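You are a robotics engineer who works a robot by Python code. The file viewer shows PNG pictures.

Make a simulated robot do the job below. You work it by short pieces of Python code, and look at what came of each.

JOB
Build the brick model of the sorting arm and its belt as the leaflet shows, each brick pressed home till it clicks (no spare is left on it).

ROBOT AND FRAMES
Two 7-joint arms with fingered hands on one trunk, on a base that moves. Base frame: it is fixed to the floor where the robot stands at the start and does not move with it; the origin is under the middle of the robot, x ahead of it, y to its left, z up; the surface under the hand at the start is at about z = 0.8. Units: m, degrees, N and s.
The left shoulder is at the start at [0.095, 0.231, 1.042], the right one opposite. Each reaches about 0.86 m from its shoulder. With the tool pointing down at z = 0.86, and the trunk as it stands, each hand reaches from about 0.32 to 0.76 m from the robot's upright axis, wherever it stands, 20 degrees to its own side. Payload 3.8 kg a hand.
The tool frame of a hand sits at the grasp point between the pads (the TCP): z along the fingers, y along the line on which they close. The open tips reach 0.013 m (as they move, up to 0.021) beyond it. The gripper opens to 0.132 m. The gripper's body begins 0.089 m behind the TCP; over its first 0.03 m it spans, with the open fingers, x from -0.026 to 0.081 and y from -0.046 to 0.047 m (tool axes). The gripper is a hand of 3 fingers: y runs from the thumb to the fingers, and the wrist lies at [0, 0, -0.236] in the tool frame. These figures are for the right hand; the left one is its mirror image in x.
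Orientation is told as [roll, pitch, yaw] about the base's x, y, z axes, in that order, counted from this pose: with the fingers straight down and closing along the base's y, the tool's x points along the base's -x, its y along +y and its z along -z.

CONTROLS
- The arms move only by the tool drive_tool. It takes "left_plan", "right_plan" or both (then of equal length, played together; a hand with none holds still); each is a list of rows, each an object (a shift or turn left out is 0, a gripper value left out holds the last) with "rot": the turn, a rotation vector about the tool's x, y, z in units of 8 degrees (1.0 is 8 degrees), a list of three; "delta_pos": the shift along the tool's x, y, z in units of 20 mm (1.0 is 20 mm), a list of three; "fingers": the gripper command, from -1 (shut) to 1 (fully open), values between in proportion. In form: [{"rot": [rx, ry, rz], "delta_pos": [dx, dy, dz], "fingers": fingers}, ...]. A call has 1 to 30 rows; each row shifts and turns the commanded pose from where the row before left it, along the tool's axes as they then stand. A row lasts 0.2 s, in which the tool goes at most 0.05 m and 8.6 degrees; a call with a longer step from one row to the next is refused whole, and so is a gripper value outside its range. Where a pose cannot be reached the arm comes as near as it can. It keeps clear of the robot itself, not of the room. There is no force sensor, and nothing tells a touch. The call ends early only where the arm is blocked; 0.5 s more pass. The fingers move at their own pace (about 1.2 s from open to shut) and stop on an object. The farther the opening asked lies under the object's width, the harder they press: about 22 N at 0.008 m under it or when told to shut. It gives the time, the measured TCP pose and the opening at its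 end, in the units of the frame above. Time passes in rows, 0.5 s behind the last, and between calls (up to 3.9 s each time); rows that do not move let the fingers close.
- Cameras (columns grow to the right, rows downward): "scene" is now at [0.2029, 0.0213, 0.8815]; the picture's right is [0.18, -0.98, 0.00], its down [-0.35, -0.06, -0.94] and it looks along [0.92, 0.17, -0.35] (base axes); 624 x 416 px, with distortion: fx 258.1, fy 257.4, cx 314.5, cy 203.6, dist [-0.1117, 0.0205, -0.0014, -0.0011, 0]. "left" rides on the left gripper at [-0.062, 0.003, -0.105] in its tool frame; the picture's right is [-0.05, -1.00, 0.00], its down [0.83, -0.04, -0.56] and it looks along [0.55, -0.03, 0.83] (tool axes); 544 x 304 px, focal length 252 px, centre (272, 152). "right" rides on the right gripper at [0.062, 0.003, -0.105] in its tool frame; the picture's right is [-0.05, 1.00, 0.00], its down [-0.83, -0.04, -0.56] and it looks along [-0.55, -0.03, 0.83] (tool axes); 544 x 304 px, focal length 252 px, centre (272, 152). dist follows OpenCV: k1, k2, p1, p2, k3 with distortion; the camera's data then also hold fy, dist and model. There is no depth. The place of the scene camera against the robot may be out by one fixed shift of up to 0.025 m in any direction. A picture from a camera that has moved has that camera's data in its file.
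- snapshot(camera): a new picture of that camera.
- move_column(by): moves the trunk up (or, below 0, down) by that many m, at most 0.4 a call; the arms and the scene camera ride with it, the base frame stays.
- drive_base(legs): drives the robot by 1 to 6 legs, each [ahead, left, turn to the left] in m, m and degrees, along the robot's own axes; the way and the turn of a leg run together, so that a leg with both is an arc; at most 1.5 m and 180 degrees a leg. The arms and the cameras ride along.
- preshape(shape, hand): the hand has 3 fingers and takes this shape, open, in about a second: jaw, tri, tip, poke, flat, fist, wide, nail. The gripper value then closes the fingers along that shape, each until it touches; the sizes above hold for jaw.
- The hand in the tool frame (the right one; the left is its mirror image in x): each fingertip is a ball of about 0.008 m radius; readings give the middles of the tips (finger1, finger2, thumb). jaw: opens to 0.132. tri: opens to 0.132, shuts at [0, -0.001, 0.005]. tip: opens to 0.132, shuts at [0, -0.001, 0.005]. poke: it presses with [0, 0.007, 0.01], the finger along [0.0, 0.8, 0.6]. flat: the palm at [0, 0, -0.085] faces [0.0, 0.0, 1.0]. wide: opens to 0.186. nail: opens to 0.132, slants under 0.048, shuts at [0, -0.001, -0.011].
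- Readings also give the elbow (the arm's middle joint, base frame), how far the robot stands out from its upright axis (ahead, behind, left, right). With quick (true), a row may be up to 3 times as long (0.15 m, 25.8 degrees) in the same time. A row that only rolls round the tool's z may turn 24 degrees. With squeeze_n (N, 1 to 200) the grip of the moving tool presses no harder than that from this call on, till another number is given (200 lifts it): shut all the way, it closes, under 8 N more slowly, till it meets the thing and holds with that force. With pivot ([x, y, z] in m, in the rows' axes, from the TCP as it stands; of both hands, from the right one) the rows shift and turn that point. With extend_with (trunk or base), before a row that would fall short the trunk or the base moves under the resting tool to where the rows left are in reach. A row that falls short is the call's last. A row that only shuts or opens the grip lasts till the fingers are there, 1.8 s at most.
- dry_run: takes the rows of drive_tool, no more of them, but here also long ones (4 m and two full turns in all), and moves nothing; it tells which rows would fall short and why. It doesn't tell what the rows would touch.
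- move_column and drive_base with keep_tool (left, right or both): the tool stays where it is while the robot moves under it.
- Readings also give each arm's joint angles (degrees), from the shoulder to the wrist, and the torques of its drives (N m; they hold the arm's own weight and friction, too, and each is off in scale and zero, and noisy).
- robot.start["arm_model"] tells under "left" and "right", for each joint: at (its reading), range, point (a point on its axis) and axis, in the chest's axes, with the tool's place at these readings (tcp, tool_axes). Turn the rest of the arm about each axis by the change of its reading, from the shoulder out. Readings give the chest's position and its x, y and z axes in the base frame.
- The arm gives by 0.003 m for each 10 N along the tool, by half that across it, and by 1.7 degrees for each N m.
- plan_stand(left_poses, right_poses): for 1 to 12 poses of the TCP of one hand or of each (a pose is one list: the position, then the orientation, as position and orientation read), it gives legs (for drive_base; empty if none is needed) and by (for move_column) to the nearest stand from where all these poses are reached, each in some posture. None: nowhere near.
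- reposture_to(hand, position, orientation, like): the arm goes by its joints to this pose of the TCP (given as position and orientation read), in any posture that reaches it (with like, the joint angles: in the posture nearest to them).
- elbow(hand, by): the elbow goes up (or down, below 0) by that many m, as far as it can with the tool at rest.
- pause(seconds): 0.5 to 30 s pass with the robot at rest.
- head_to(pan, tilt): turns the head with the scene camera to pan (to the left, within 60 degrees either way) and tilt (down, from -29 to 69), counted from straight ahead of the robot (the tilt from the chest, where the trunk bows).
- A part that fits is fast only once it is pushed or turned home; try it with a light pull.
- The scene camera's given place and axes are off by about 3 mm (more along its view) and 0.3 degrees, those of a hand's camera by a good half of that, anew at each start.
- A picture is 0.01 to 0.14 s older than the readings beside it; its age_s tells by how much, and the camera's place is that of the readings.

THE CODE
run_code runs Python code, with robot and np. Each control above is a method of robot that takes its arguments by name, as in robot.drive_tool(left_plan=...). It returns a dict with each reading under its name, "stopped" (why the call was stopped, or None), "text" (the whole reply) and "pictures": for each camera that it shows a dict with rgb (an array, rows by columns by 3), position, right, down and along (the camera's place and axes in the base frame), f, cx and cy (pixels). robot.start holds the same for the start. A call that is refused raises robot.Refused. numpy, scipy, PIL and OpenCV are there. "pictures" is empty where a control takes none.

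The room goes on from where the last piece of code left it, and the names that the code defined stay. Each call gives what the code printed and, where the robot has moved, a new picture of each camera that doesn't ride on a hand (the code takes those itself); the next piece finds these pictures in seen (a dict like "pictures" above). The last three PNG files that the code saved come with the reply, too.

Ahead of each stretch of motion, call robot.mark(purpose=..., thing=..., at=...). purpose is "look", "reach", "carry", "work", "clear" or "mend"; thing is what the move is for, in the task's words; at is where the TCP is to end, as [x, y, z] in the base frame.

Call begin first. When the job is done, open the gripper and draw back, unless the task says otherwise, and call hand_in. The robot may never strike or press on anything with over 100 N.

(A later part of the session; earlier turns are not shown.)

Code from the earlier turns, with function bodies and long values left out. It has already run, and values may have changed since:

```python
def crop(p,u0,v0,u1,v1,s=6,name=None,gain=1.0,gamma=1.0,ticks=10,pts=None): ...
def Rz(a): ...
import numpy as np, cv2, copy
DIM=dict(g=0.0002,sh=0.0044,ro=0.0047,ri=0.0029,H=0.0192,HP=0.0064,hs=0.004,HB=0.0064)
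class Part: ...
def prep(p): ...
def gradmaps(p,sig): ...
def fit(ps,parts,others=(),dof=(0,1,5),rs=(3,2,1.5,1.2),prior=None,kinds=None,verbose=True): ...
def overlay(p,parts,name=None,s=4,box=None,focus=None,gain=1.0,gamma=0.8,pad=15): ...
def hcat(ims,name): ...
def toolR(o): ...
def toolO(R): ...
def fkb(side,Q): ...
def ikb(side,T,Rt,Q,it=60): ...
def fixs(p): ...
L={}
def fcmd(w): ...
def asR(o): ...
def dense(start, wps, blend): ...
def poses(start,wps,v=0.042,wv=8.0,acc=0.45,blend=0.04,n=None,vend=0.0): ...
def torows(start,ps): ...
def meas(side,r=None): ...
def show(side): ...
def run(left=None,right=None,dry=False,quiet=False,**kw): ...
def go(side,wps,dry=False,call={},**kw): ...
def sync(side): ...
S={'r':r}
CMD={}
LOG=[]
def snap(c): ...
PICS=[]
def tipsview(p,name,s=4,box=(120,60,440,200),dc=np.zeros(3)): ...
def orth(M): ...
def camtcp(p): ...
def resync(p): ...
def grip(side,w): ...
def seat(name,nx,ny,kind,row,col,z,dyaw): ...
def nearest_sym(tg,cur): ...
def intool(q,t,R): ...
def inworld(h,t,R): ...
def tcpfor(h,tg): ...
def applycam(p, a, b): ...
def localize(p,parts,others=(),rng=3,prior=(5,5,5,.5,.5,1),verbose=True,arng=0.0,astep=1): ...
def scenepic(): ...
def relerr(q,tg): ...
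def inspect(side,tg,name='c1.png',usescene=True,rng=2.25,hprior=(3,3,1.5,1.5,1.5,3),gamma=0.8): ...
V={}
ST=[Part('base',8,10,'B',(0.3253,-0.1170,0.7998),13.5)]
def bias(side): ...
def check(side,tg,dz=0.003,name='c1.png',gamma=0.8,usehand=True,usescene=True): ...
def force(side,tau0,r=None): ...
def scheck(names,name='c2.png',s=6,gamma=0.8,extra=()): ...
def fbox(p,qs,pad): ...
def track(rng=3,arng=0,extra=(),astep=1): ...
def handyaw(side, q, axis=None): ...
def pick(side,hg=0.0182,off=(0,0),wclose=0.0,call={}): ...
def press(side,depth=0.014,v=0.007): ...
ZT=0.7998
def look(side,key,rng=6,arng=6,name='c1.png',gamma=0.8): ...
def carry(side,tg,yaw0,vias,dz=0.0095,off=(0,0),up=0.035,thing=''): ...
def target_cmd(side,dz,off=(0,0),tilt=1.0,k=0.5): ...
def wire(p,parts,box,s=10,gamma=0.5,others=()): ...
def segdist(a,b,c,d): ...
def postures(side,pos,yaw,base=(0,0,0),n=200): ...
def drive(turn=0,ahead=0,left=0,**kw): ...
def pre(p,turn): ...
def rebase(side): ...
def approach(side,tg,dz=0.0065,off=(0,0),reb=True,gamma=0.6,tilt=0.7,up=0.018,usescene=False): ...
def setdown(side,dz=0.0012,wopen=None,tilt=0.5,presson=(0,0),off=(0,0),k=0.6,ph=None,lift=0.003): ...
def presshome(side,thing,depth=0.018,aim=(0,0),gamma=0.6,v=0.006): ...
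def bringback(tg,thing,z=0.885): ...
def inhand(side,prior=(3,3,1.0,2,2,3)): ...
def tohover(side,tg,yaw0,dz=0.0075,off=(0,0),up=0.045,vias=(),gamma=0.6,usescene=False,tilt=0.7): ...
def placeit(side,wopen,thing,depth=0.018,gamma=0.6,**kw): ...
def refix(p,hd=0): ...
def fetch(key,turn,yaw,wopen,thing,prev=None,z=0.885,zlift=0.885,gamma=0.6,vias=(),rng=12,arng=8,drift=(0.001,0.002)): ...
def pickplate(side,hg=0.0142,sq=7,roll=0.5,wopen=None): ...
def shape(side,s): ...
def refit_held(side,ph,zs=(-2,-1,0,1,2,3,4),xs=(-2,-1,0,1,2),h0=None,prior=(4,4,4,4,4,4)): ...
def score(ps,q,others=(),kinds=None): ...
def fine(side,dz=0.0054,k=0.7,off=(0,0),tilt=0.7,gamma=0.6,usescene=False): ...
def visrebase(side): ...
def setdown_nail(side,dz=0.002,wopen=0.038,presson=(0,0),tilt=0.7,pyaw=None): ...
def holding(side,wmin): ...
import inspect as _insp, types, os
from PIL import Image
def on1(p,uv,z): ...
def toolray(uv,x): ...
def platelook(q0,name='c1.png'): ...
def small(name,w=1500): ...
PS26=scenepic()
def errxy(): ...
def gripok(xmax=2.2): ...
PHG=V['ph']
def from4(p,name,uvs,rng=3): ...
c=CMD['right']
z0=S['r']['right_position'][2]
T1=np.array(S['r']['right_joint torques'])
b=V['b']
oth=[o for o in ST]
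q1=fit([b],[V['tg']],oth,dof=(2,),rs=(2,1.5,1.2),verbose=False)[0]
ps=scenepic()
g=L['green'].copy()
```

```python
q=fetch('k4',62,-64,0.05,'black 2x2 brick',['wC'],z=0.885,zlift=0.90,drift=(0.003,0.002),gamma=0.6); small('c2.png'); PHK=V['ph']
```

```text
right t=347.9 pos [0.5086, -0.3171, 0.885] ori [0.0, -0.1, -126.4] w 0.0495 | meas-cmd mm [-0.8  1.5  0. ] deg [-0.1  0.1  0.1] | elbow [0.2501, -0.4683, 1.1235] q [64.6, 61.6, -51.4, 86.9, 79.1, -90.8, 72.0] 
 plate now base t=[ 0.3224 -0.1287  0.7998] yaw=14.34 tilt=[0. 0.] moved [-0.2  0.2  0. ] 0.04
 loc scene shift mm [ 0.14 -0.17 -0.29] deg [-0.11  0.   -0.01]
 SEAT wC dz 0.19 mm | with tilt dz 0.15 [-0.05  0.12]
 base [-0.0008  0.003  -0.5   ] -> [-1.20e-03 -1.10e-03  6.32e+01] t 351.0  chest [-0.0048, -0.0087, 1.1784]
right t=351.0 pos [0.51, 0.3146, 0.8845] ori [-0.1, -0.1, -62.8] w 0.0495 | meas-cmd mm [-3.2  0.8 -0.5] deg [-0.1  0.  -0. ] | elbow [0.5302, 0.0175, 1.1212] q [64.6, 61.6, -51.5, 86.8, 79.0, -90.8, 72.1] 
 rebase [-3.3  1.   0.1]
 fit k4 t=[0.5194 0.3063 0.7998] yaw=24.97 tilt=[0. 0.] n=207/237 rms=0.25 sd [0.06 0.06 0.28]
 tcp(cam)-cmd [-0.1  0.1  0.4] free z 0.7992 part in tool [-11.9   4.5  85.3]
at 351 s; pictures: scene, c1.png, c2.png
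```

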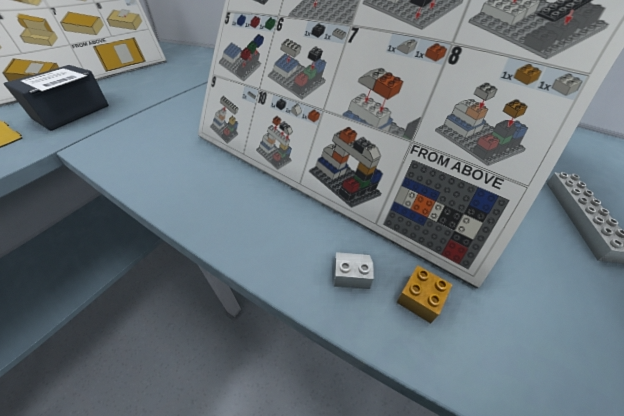

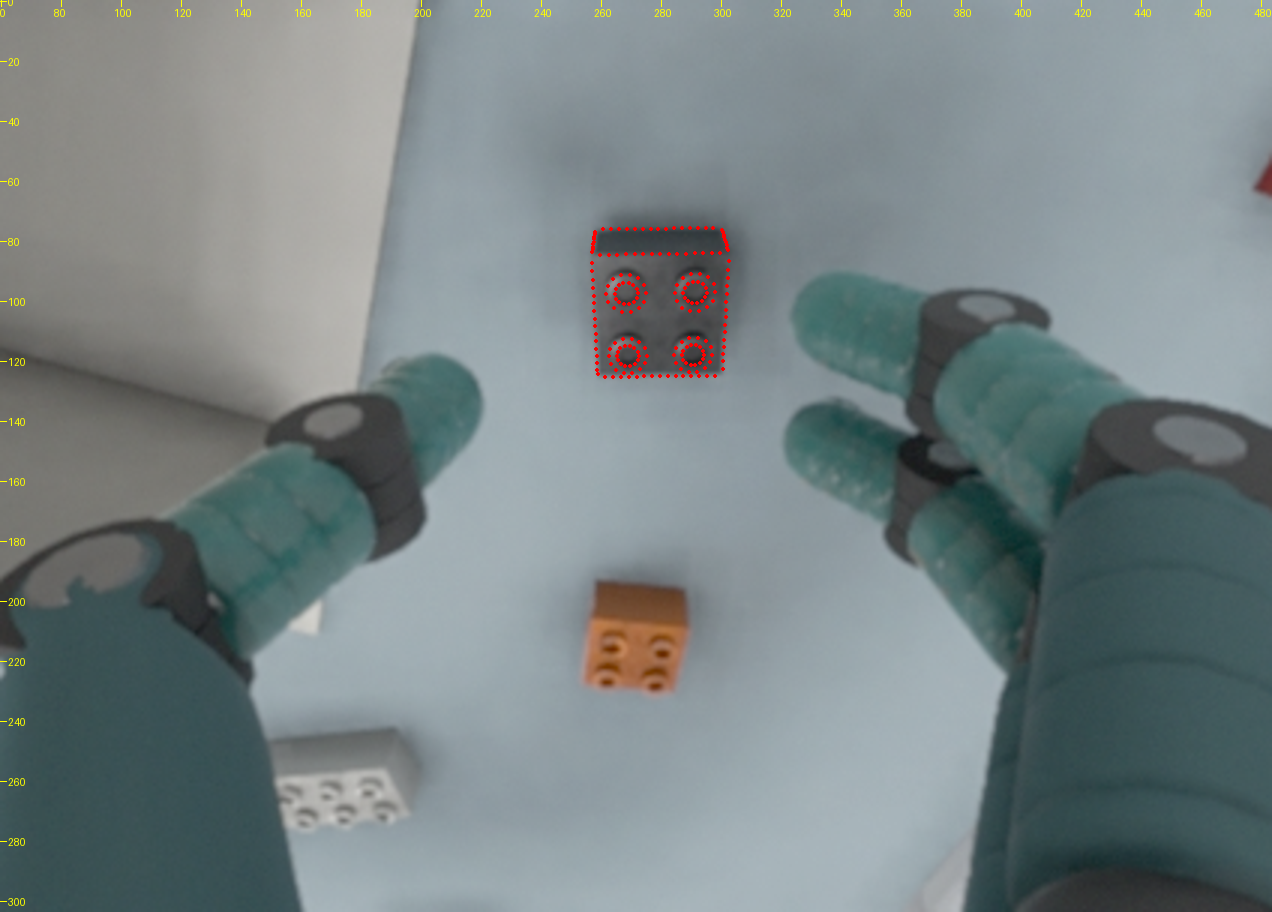

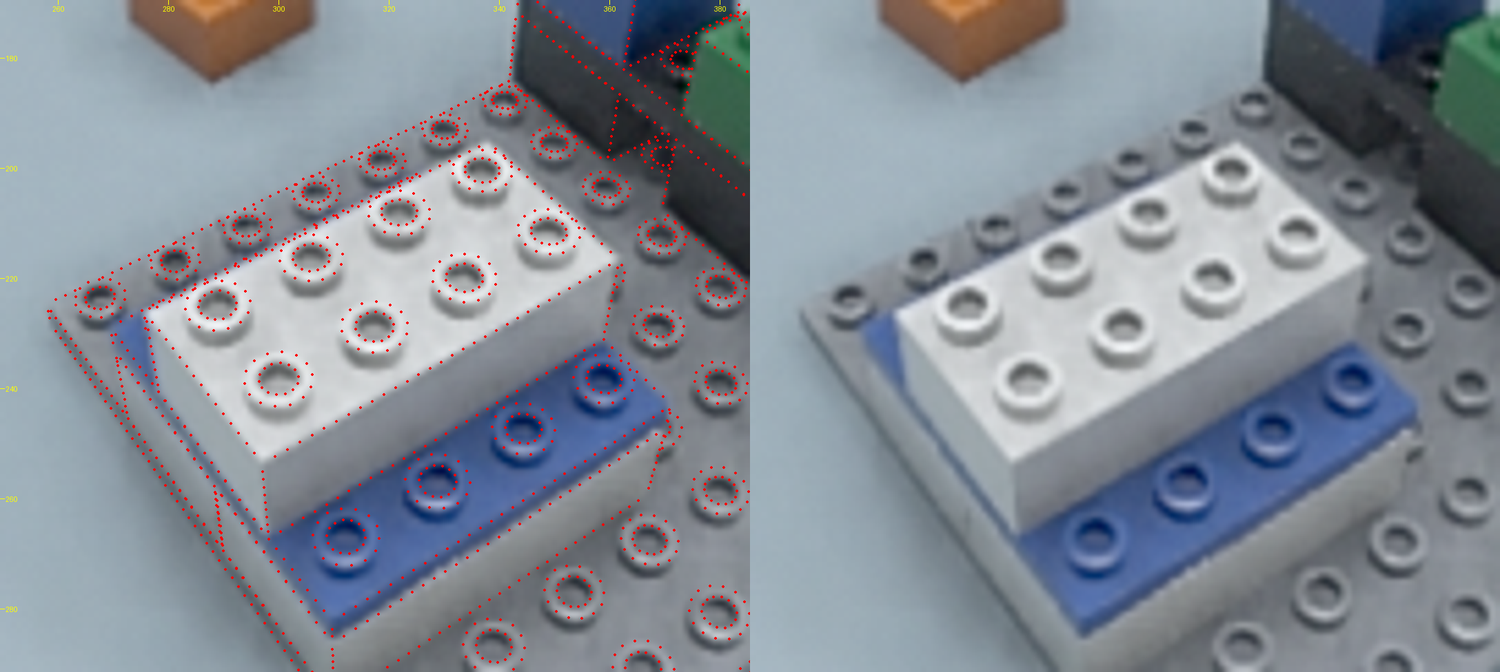

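```python
from4(PHK,'o2',((263.5,213.5),(280.5,215.5),(278,226.5),(262,225)))
g=pick('right',hg=0.018,wclose=0.021); overlay(V['gph'],[g],'c3.png',3,box=[120,0,420,260],gamma=0.5); gripok()
tg=seat('k4',2,2,'b',3.5,7.5,0.0448,0); bringback(tg,'black 2x2 brick',z=0.90); holding('right',0.026)
tg=seat('k4',2,2,'b',3.5,7.5,0.0448,0); q=tohover('right',tg,-76,dz=0.0075,up=0.04,usescene=True,gamma=0.5); small('c1.png')
```

```text
fit o2 t=[0.5629 0.1938 0.7998] yaw=17.20 tilt=[0. 0.] n=240/254 rms=0.30 sd [0.08 0.11 0.38]
right t=354.3 pos [0.5208, 0.3058, 0.8162] ori [0.0, 0.0, -64.9] w 0.0282 | meas-cmd mm [ 1.4 -0.5 -1.6] deg [0.  0.  0.1] | elbow [0.5235, 0.0114, 1.0926] q [58.9, 59.0, -53.0, 82.9, 74.8, -84.1, 71.1] 
 tips [[0.0119, 0.0222, 0.0054], [-0.0126, 0.0216, 0.0046], [0.0011, -0.021, 0.0033]]
 fit k4 t=[0.521  0.306  0.8006] yaw=25.09 tilt=[0.73 0.17] n=187/207 rms=0.30 sd [0.12 0.2  0.26 0.28 0.34 0.28]
 held [ 0.07 -0.32 16.35] [-0.31  0.74]
right t=355.9 pos [0.52, 0.3062, 0.8987] ori [0.0, 0.0, -64.9] w 0.0281 | meas-cmd mm [ 0.6 -0.1 -1.3] deg [0.  0.  0.1] | elbow [0.5326, 0.0056, 1.1241] q [64.1, 63.2, -49.1, 87.4, 79.7, -92.7, 72.8] 
 base [-1.30e-03 -1.10e-03  6.32e+01] -> [3.0e-04 3.1e-03 5.0e-01] t 358.9  chest [-0.0102, 0.0002, 1.1766]
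right t=358.9 pos [0.5108, -0.3224, 0.8978] ori [0.0, 0.0, -127.6] w 0.0275 | meas-cmd mm [-1.5 -3.8 -2.2] deg [0.  0.  0.1] | elbow [0.2496, -0.4693, 1.1285] q [64.1, 63.1, -49.1, 87.4, 79.7, -92.7, 72.8] 
 rebase [-0.8 -4.5 -1.7]
 plate now base t=[ 0.3224 -0.129   0.7998] yaw=14.35 tilt=[0. 0.] moved [-0.  -0.3  0. ] 0.0
 in hand [-0.04 -0.44 16.54] tilt [-0.23  1.18]
right t=362.3 pos [0.3341, -0.1735, 0.8768] ori [0.7, -0.1, -75.6] w 0.0271 | meas-cmd mm [-0.6  1.9  1.8] deg [ 0.   0.1 -0. ] | elbow [0.251, -0.4627, 1.0953] q [59.3, 59.2, -55.1, 130.2, 73.7, -95.2, 65.2] 
 loc right shift mm [-0.25  1.11  1.64] deg [0.28 0.06 0.09]
 hand only: err v,w,z mm [-1.65  0.47  8.2 ] deg [ 0.38  0.51 -0.38]
 loc scene shift mm [ 0.02 -0.21 -0.16] deg [-0.11  0.04 -0.05]
 fit k4 t=[ 0.3326 -0.1749  0.8596] yaw=14.07 tilt=[ 0.27 -0.57] n=347/380 rms=0.29 sd [0.13 0.14 0.12 0.28 0.36 0.27]
 both     : err v,w,z mm [-1.47  1.01  9.02] deg [ 0.62  0.12 -0.27]
 in hand [ 0.91 -0.89 15.61] change [ 0.95 -0.45 -0.92] [-0.37  0.65  0.08]
 tcp(vis)-cmd [-1.16 -0.16  0.21] [-0.13  0.11 -0.21]
at 362 s; pictures: scene, c3.png, c1.png
```

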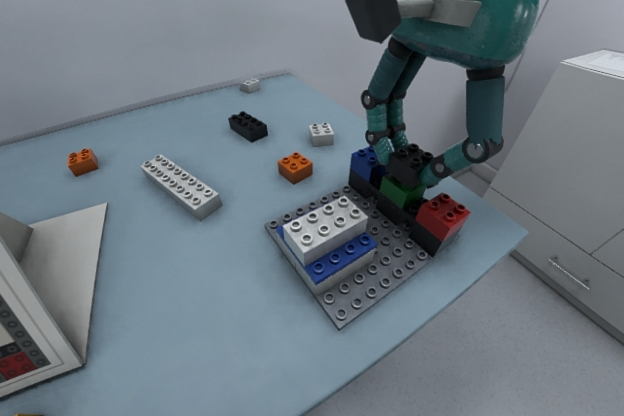

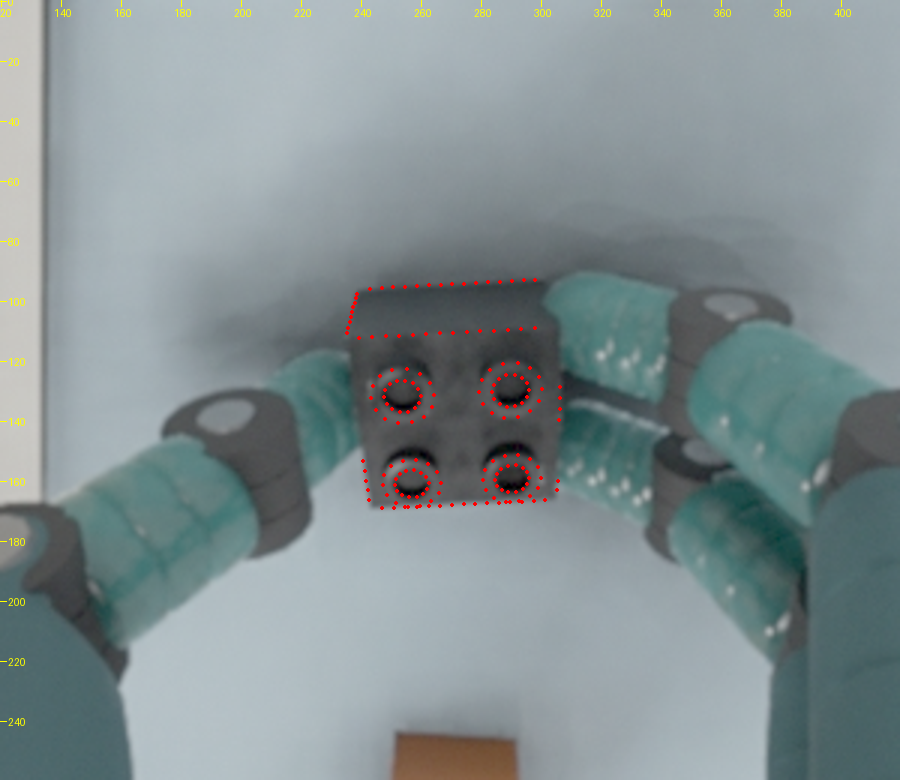

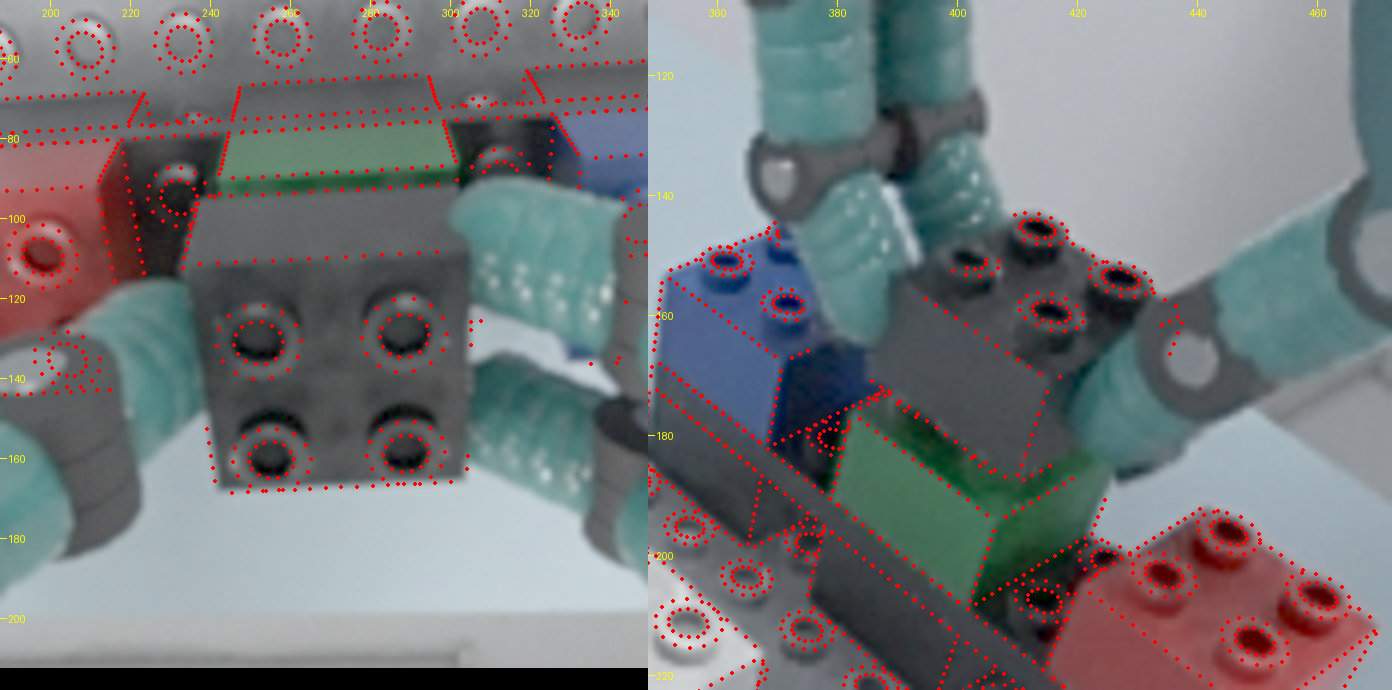

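```python
q=fine('right',dz=0.0056,k=0.8,usescene=True,gamma=0.5)
if errxy()<0.9:
    visrebase('right'); q=placeit('right',0.041,'black 2x2 brick',depth=0.018,gamma=0.5,dz=0.0018)
small('c1.png'); small('c3.png')
```

```text
right t=363.2 pos [0.3362, -0.1754, 0.8711] ori [1.1, -0.4, -75.2] w 0.0271 | meas-cmd mm [ 0.1  0.5 -0.6] deg [ 0.2 -0.1  0.1] | elbow [0.2468, -0.4626, 1.0917] q [58.9, 59.3, -55.5, 130.1, 72.7, -94.8, 64.4] 
 loc right shift mm [1.15 1.67 1.03] deg [ 0.1  -0.03  0.15]
 hand only: err v,w,z mm [ 0.13 -1.11  5.03] deg [ 0.35 -0.27  0.17]
 loc scene shift mm [ 0.06 -0.13 -0.15] deg [-0.1   0.05 -0.05]
 fit k4 t=[ 0.3347 -0.1763  0.8561] yaw=14.58 tilt=[-0.33 -0.6 ] n=347/380 rms=0.28 sd [0.12 0.13 0.12 0.27 0.35 0.27]
 both     : err v,w,z mm [ 0.23 -0.82  5.46] deg [ 0.5  -0.47  0.24]
 in hand [ 0.97 -0.8  15.59] change [ 0.05  0.09 -0.02] [-0.23  0.12  0.01]
 tcp(vis)-cmd [-0.67 -1.   -0.07] [ 0.11 -0.11  0.04]
right t=368.1 pos [0.3332, -0.1737, 0.8935] ori [0.2, -0.3, -75.4] w 0.0 | meas-cmd mm [1.2 2.3 0.1] deg [-0.2 -0.3  0.2] | elbow [0.2532, -0.4576, 1.1011] q [61.1, 59.6, -53.6, 130.9, 77.0, -97.1, 65.9] 
 CHECK k4 z0 3.0 err mm [0.14 0.13 3.71] deg [-0.55 -0.96  0.3 ] | tcp above seat [-2.5  0.2 42.5] tcp(vis)-cmd [-0.1  0.1 -0.3]
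 recentre [ 0.5  0.  -0. ]
right t=370.0 pos [0.3336, -0.1744, 0.8845] ori [0.7, 0.1, -75.6] w 0.0 | meas-cmd mm [ 1.1  1.6 15.9] deg [ 0.3 -0.7 -0. ] | elbow [0.2511, -0.4629, 1.0972] q [60.5, 60.0, -55.1, 130.5, 75.1, -94.9, 65.2] 
 force [-0.1 -2.9 33.9] [[0.0124, -0.0005, 0.0022], [-0.0125, 0.0, 0.002], [-0.0008, -0.0007, 0.0016]]
 CHECK k4 z0 0.5 err mm [0.16 0.11 0.52] deg [-0.07 -0.35  0.38] | tcp above seat [ 0.2 -0.5 31.5] tcp(vis)-cmd [ 2.2  0.1 13.5]
 tip centre above part top: 10.2 (10.0-10.9 when home)
at 370 s; pictures: scene, c3.png, c1.png
```

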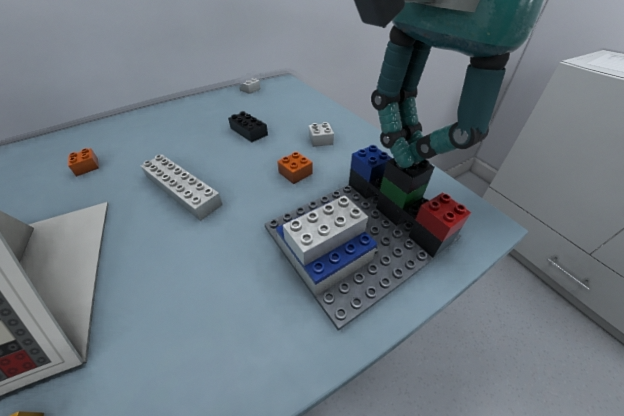

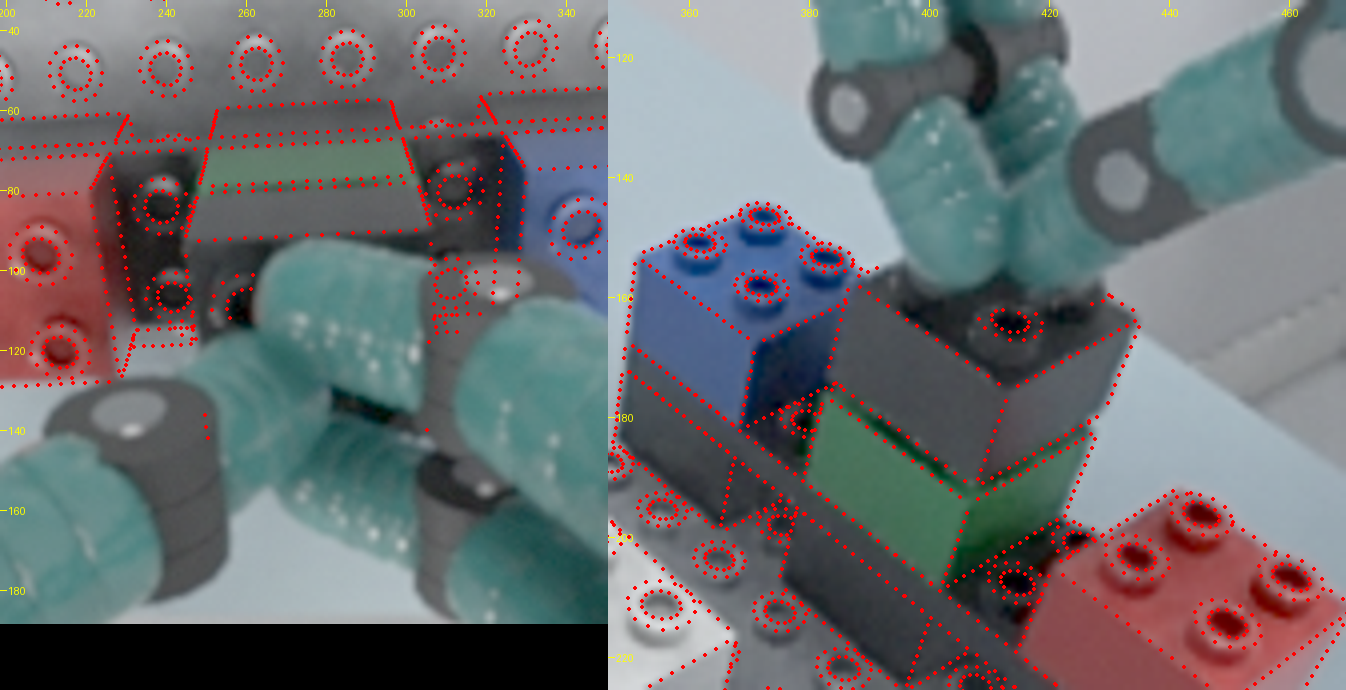

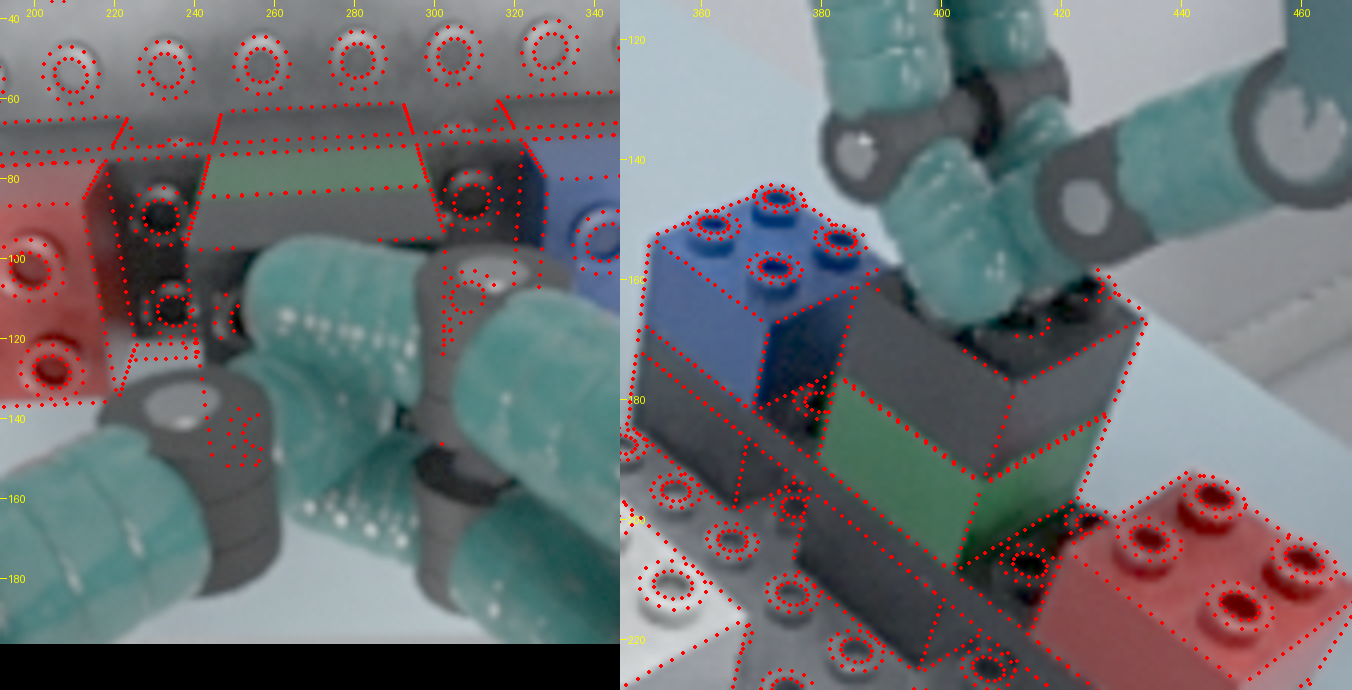

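```python
ST.append(V['tg'])
import json,glob
fl=sorted(glob.glob('pics/*_right.json'),key=lambda f:int(os.path.basename(f).split('_')[0]))
def loadpic(f):
    j=json.load(open(f)); p=dict(j); p['rgb']=np.array(Image.open(f[:-5]+'.png').convert('RGB')); p['cam']='right'; return p
print(list(json.load(open(fl[-1])).keys()))
for f in fl[-45:]:
    j=json.load(open(f)); 
    if j['position'][0]>0.55: print(f,np.round(j['position'],3))
```

```text
['position', 'right', 'down', 'along', 'f', 'cx', 'cy', 'age_s']
pics/406_right.json [ 0.595 -0.171  0.995]
pics/407_right.json [ 0.595 -0.171  0.995]
pics/411_right.json [ 0.6   -0.174  0.923]
pics/437_right.json [ 0.673 -0.194  0.991]
pics/438_right.json [ 0.673 -0.194  0.991]
pics/441_right.json [ 0.67  -0.194  0.923]
pics/490_right.json [0.615 0.    0.992]
pics/491_right.json [0.615 0.    0.992]
pics/494_right.json [0.619 0.004 0.923]
pics/532_right.json [ 0.552 -0.276  1.004]
pics/534_right.json [ 0.552 -0.276  1.004]
at 370 s; pictures: none, as the robot has not moved
```

```python
def findpic(pos): 
    c=[p for p in PICS if p['cam']=='right']; return min(c,key=lambda p:np.linalg.norm(np.array(p['position'])-pos))
pa=findpic([0.595,-0.171,0.995]); pb=findpic([0.673,-0.194,0.991]); pc=findpic([0.67,-0.194,0.923])
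crop(pa,0,50,220,150,6,'c1.png',1.0,1.0,10); crop(pb,120,0,240,50,10,'c2.png',1.0,1.0,10); crop(pc,280,160,400,260,8,'c3.png',1.0,1.0,10)
```

```text
at 370 s; pictures: c1.png, c2.png, c3.png
```

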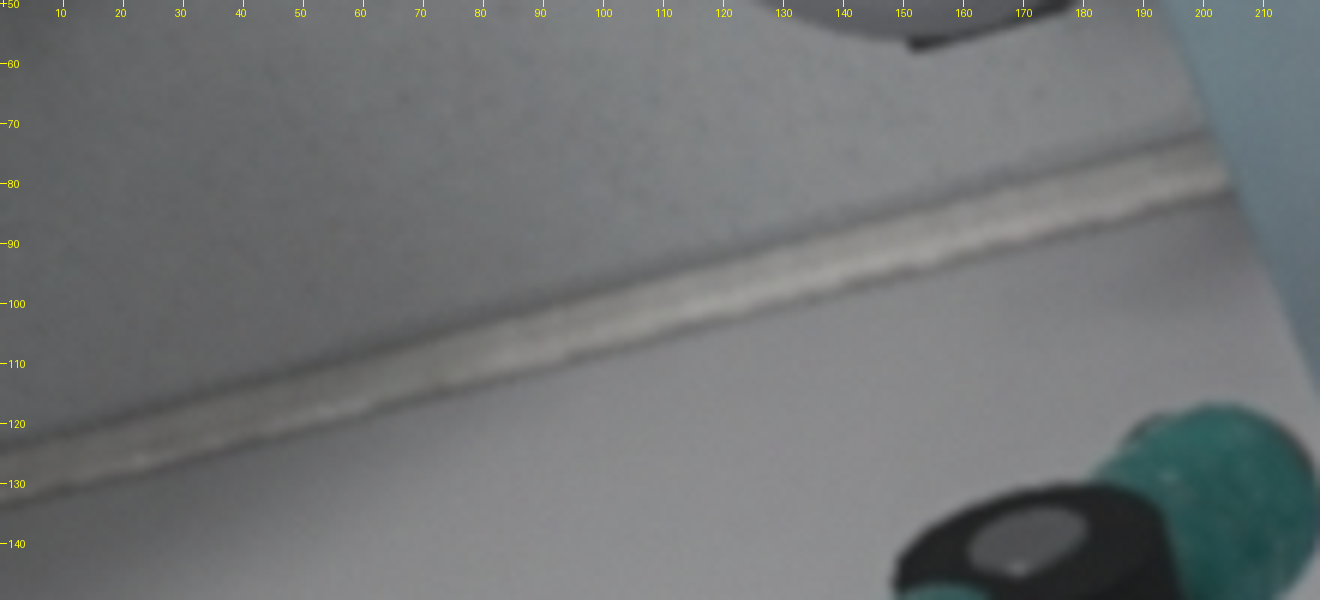

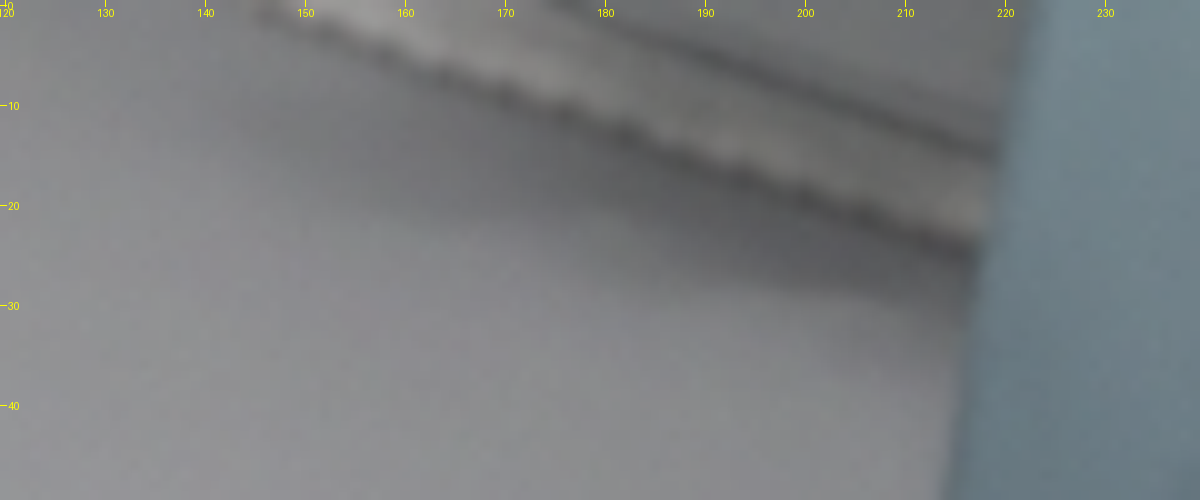

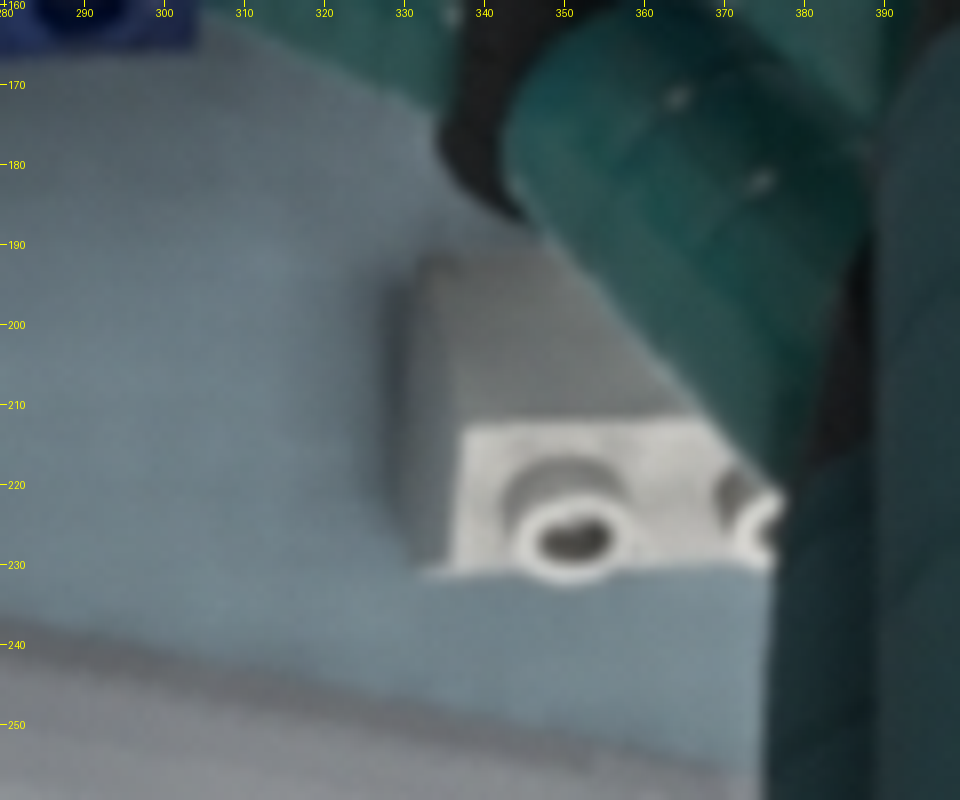

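```python
print(L['s2'])
n=np.array([np.cos(np.radians(12.5)),np.sin(np.radians(12.5))])
print('wall offsets',[round(float(on1(pa,uv,0.0)[:2]@n),3) for uv in ((10,122),(100,98),(200,72))],[round(float(on1(pb,uv,0.0)[:2]@n),3) for uv in ((180,2),(218,15))],'table edge',round(float(np.array([0.803,-0.085])@n),3))
pd=findpic([0.516-0.06,-0.052-0.014,0.963]); pe=findpic([0.615,0,0.992]); print(np.round(pd['position'],3))
a_,b_=[on1(pc,uv,ZT+0.0234) for uv in ((351,227),(378.5,226))]; d=(b_-a_)[:2]; d/=np.linalg.norm(d); nn=np.array([d[1],-d[0]]); print(a_,b_,nn)
ims=[]
for sgn in (1,-1):
    g=L['s2'].copy(); g.t=np.r_[((a_+b_)/2)[:2]+0.008*nn*sgn,ZT]; g.R=Rz(np.degrees(np.arctan2(sgn*nn[1],sgn*nn[0])))
    for p_ in (pc,pd,pe): prep(p_)
    g=fit([pc,pd,pe],[g],dof=(0,1,5))[0]
    if sgn==1: G2=g
    ims+=[overlay(p_,[g],None,6,focus=[g],pad=10) for p_ in (pc,pd,pe)]
hcat(ims[:3],'c1.png'); hcat(ims[3:],'c2.png')
```

```text
s2 t=[ 0.7442 -0.0827  0.8   ] yaw=125.99 tilt=[0. 0.]
wall offsets [0.742, 0.747, 0.755] [0.755, 0.757] table edge 0.766
[ 0.454 -0.064  0.963]
[ 0.75218193 -0.09578139  0.8232    ] [ 0.74352383 -0.08233887  0.8232    ] [0.84070939 0.54148658]
 fit s2 t=[ 0.7554 -0.0838  0.7998] yaw=31.79 tilt=[0. 0.] n=298/379 rms=0.42 sd [0.08 0.11 0.36]
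 fit s2 t=[ 0.7417 -0.0923  0.7998] yaw=-148.86 tilt=[0. 0.] n=284/408 rms=0.41 sd [0.1  0.09 0.51]
at 370 s; pictures: c1.png, c2.png
```

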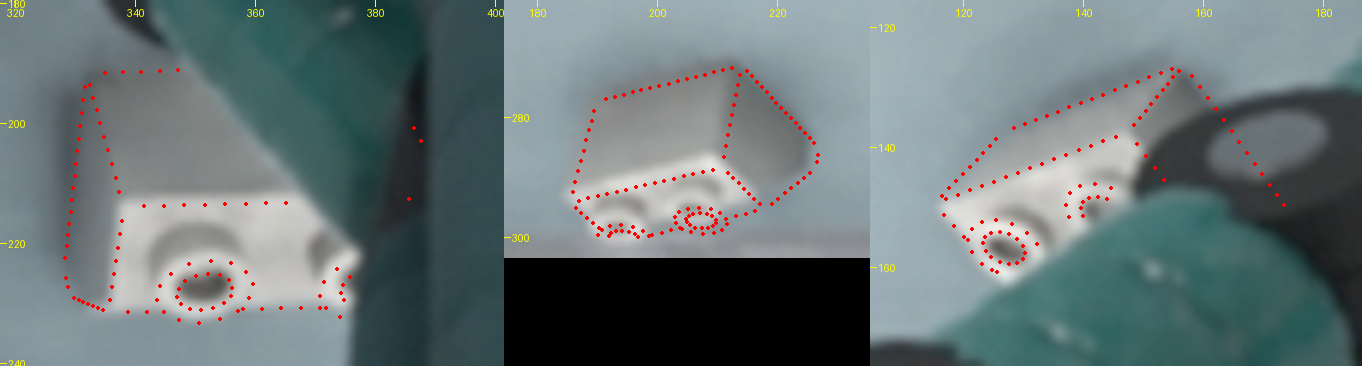

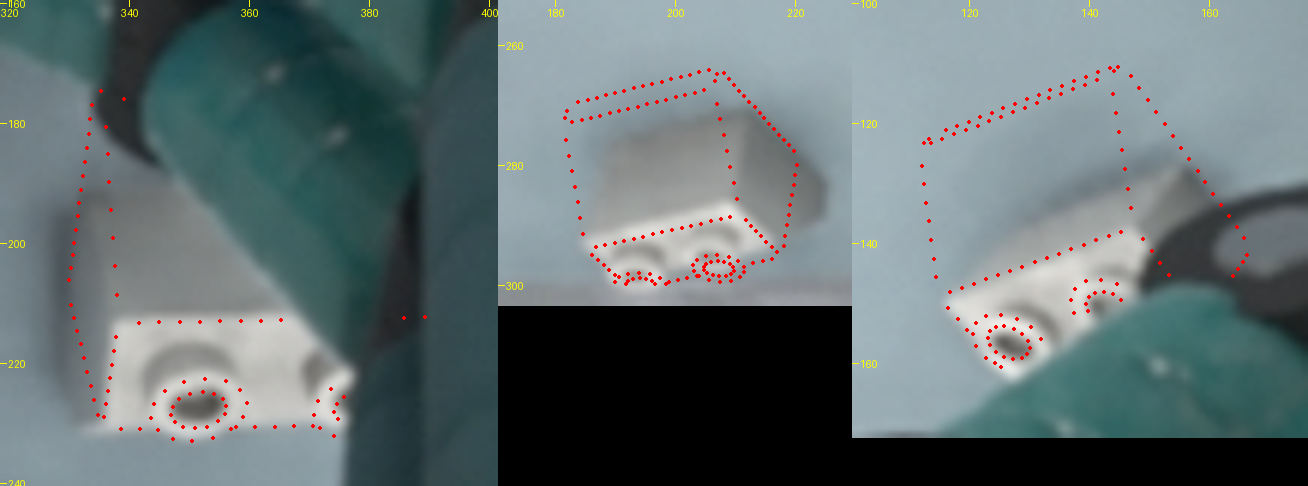

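```python
L['s2']=G2
for cmd,r in LOG:
    x,y,hd=r['robot x, y, heading']; u=np.array([np.cos(np.radians(hd)),np.sin(np.radians(hd))]); ah=(np.array(r['right_position'][:2])-[x,y])@u
    if ah>0.47: print(r['clock'],'rel yaw %.0f'%(r['right_orientation'][2]-hd),'w',r['right_width'],'extra ahead %.3f'%(r['stands out'][0]-ah),'q5-7',r['right_joint angles'][4:], 'elbow ahead %.2f'%((np.array(r['right_elbow'][:2])-[x,y])@u-ah))
sc=[p for p in PICS if p['cam']=='scene' and abs(p['read']['robot x, y, heading'][2]-26.3)<1]
for hs in (0.003,0.004,0.005,0.006,0.007):
    DIM['hs']=hs; g=Part('s1',2,2,'s'); g.t=L['s1'].t.copy(); g.R=L['s1'].R.copy(); print(hs,end=' '); g=fit([PS26],[g],dof=(0,1,5))[0]
```

```text
30.6 rel yaw 50 w 0.0791 extra ahead 0.064 q5-7 [88.6, -79.9, -102.0] elbow ahead -0.25
33.5 rel yaw 50 w 0.0577 extra ahead 0.063 q5-7 [86.7, -76.7, -103.2] elbow ahead -0.25
66.9 rel yaw 27 w 0.0499 extra ahead 0.047 q5-7 [92.6, -79.6, -93.7] elbow ahead -0.28
71.2 rel yaw 27 w 0.0279 extra ahead 0.045 q5-7 [90.2, -74.1, -96.8] elbow ahead -0.28
87.8 rel yaw -9 w 0.0491 extra ahead 0.051 q5-7 [91.6, -80.5, -60.7] elbow ahead -0.28
93.0 rel yaw -8 w 0.028 extra ahead 0.048 q5-7 [89.1, -74.4, -63.7] elbow ahead -0.28
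94.4 rel yaw -8 w 0.0274 extra ahead 0.047 q5-7 [91.4, -80.4, -61.7] elbow ahead -0.28
110.4 rel yaw -30 w 0.0458 extra ahead 0.050 q5-7 [90.6, -79.4, -40.7] elbow ahead -0.29
115.2 rel yaw -29 w 0.036 extra ahead 0.049 q5-7 [88.5, -74.5, -44.8] elbow ahead -0.28
117.6 rel yaw -29 w 0.0 extra ahead 0.045 q5-7 [89.0, -75.6, -44.3] elbow ahead -0.29
120.8 rel yaw -31 w 0.027 extra ahead 0.049 q5-7 [88.1, -74.8, -43.0] elbow ahead -0.29
122.7 rel yaw -31 w 0.0394 extra ahead 0.053 q5-7 [89.6, -77.4, -40.9] elbow ahead -0.29
125.3 rel yaw -31 w 0.0545 extra ahead 0.059 q5-7 [88.9, -75.6, -41.5] elbow ahead -0.28
126.3 rel yaw -31 w 0.042 extra ahead 0.058 q5-7 [88.9, -75.6, -41.5] elbow ahead -0.28
127.8 rel yaw -31 w 0.0421 extra ahead 0.058 q5-7 [87.8, -73.0, -42.7] elbow ahead -0.28
128.9 rel yaw -31 w 0.028 extra ahead 0.055 q5-7 [87.8, -72.9, -42.7] elbow ahead -0.28
129.9 rel yaw -31 w 0.0246 extra ahead 0.055 q5-7 [88.0, -74.6, -42.1] elbow ahead -0.28
159.7 rel yaw -59 w 0.0704 extra ahead 0.071 q5-7 [89.2, -81.3, -16.0] elbow ahead -0.29
165.3 rel yaw -61 w 0.0513 extra ahead 0.079 q5-7 [87.6, -76.6, -16.0] elbow ahead -0.29
167.8 rel yaw -61 w 0.0501 extra ahead 0.079 q5-7 [87.1, -74.4, -16.5] elbow ahead -0.29
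168.8 rel yaw -61 w 0.0501 extra ahead 0.078 q5-7 [87.3, -75.9, -15.4] elbow ahead -0.29
186.7 rel yaw -82 w 0.0534 extra ahead 0.078 q5-7 [84.3, -83.6, 9.1] elbow ahead -0.29
191.6 rel yaw -82 w 0.0535 extra ahead 0.080 q5-7 [81.7, -78.4, 7.2] elbow ahead -0.29
192.2 rel yaw -82 w 0.0567 extra ahead 0.079 q5-7 [81.6, -78.3, 7.3] elbow ahead -0.30
193.5 rel yaw -82 w 0.0582 extra ahead 0.080 q5-7 [81.3, -77.5, 6.4] elbow ahead -0.29
194.6 rel yaw -82 w 0.0578 extra ahead 0.078 q5-7 [81.2, -77.4, 6.4] elbow ahead -0.29
196.7 rel yaw -82 w 0.0559 extra ahead 0.079 q5-7 [81.4, -78.3, 6.7] elbow ahead -0.29
203.5 rel yaw -41 w 0.0435 extra ahead 0.071 q5-7 [84.4, -84.9, -27.1] elbow ahead -0.28
205.7 rel yaw -2 w 0.0435 extra ahead 0.047 q5-7 [83.1, -79.7, -79.5] elbow ahead -0.29
206.9 rel yaw -1 w 0.0435 extra ahead 0.045 q5-7 [82.5, -78.5, -81.1] elbow ahead -0.29
208.4 rel yaw -1 w 0.0361 extra ahead 0.045 q5-7 [82.5, -78.3, -81.0] elbow ahead -0.29
209.5 rel yaw -1 w 0.0359 extra ahead 0.044 q5-7 [82.7, -79.8, -80.3] elbow ahead -0.29
252.1 rel yaw -26 w 0.0483 extra ahead 0.048 q5-7 [81.7, -88.6, -48.6] elbow ahead -0.30
256.5 rel yaw -24 w 0.0286 extra ahead 0.046 q5-7 [78.2, -81.5, -53.2] elbow ahead -0.29
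257.8 rel yaw -24 w 0.0279 extra ahead 0.045 q5-7 [80.7, -88.5, -51.4] elbow ahead -0.30
274.9 rel yaw -6 w 0.0486 extra ahead 0.050 q5-7 [86.2, -85.3, -88.3] elbow ahead -0.29
298.0 rel yaw -11 w 0.0498 extra ahead 0.050 q5-7 [78.0, -91.4, -63.8] elbow ahead -0.29
304.5 rel yaw -12 w 0.03 extra ahead 0.048 q5-7 [75.0, -84.4, -66.1] elbow ahead -0.29
305.9 rel yaw -12 w 0.03 extra ahead 0.048 q5-7 [77.5, -92.3, -64.0] elbow ahead -0.30
323.4 rel yaw -22 w 0.0483 extra ahead 0.049 q5-7 [74.0, -93.8, -49.7] elbow ahead -0.29
328.2 rel yaw -21 w 0.0279 extra ahead 0.044 q5-7 [70.6, -86.7, -53.9] elbow ahead -0.29
329.6 rel yaw -21 w 0.0279 extra ahead 0.045 q5-7 [73.0, -95.1, -51.8] elbow ahead -0.29
347.9 rel yaw -126 w 0.0495 extra ahead 0.066 q5-7 [79.1, -90.8, 72.0] elbow ahead -0.26
354.3 rel yaw -128 w 0.0282 extra ahead 0.064 q5-7 [74.8, -84.1, 71.1] elbow ahead -0.26
355.9 rel yaw -128 w 0.0281 extra ahead 0.065 q5-7 [79.7, -92.7, 72.8] elbow ahead -0.26
0.003  fit s1 t=[0.214  0.2144 0.7998] yaw=37.03 tilt=[0. 0.] n=164/195 rms=0.28 sd [0.07 0.09 0.31]
0.004  fit s1 t=[0.214  0.2144 0.7998] yaw=37.10 tilt=[0. 0.] n=163/195 rms=0.29 sd [0.07 0.09 0.31]
0.005  fit s1 t=[0.214  0.2145 0.7998] yaw=37.14 tilt=[0. 0.] n=183/195 rms=0.44 sd [0.07 0.09 0.32]
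0.006  fit s1 t=[0.214  0.2145 0.7998] yaw=37.22 tilt=[0. 0.] n=182/195 rms=0.28 sd [0.07 0.08 0.31]
0.007  fit s1 t=[0.2139 0.2143 0.7998] yaw=37.17 tilt=[0. 0.] n=185/195 rms=0.24 sd [0.07 0.07 0.27]
at 370 s; pictures: none, as the robot has not moved
```

```python
DIM['hs']=0.0066
for k in ('s1','s2'):
    g=Part(k,2,2,'s'); g.t=L[k].t.copy(); g.R=L[k].R.copy(); L[k]=g
q0=L['s2']; P_=np.r_[q0.t[:2]-0.022*np.array([np.cos(np.radians(32)),np.sin(np.radians(32))]),0.875]
robot.mark(purpose="reach", thing="white slope brick", at=[float(q0.t[0]),float(q0.t[1]),0.8145])
c=CMD['right']; hd=S['r']['robot x, y, heading'][2]; d=46-hd; up=c[0]+[0.001,0.001,0.016]
ps_=[(c[0]+[0.0004,0.0004,0.005],c[1],c[2]),(up,c[1],c[2])]
ps_+=poses(ps_[-1],[(up+[0,0,0.03],toolO(c[1])[2],c[2]),(pre(P_,d),toolR([0,-5,32-d]),0.046)],blend=0.03,acc=0.7)
run(right=ps_,dry=True); run(right=ps_); track(); scheck(['k4'],gamma=0.5,s=8); small('c2.png')
drive(d); rebase('right'); q=look('right','s2',rng=10,arng=6,gamma=0.9); print(toolO(CMD['right'][1]))
```

```text
dry N=15: every row is in reach
right fingertips at the last pose, as now bent (base frame): [[0.436, -0.586, 0.873], [0.459, -0.592, 0.875], [0.448, -0.589, 0.875]]
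right t=373.5 pos [0.4477, -0.5894, 0.8782] ori [-0.1, -4.8, -13.4] w 0.0462 | meas-cmd mm [0.4 1.1 3.2] deg [-0.1  0.2 -0. ] | elbow [0.1399, -0.5434, 1.1706] q [45.8, 87.0, -47.9, 73.8, 93.1, -72.8, -78.0] 
 plate now base t=[ 0.3212 -0.1289  0.7998] yaw=14.04 tilt=[0. 0.] moved [-1.2  0.1  0. ] -0.31
 loc scene shift mm [ 0.   -0.1  -0.09] deg [-0.11  0.07 -0.05]
 SEAT k4 dz 0.03 mm | with tilt dz 0.07 [-0.2  -0.01]
 base [3.0e-04 3.1e-03 6.0e-01] -> [1.80e-03 1.20e-03 4.55e+01] t 376.0  chest [-0.0075, -0.0083, 1.1779]
right t=376.0 pos [0.731, -0.0989, 0.8759] ori [-0.2, -4.8, 31.5] w 0.0462 | meas-cmd mm [-6.5  4.8  0.9] deg [-0.3  0.1 -0. ] | elbow [0.4808, -0.2901, 1.1771] q [45.8, 87.0, -47.9, 74.0, 93.0, -72.7, -77.7] 
 rebase [-6.6  4.3  1. ]
 fit s2 t=[ 0.7541 -0.0844  0.7998] yaw=33.21 tilt=[0. 0.] n=166/177 rms=0.22 sd [0.07 0.07 0.34]
 tcp(cam)-cmd [-0.1 -0.3  0.1] free z 0.7999 part in tool [-20.8   0.6  78.3]
[-6.36110936e-15 -5.00000000e+00  3.15259714e+01]
at 376 s; pictures: scene, c2.png, c1.png
```

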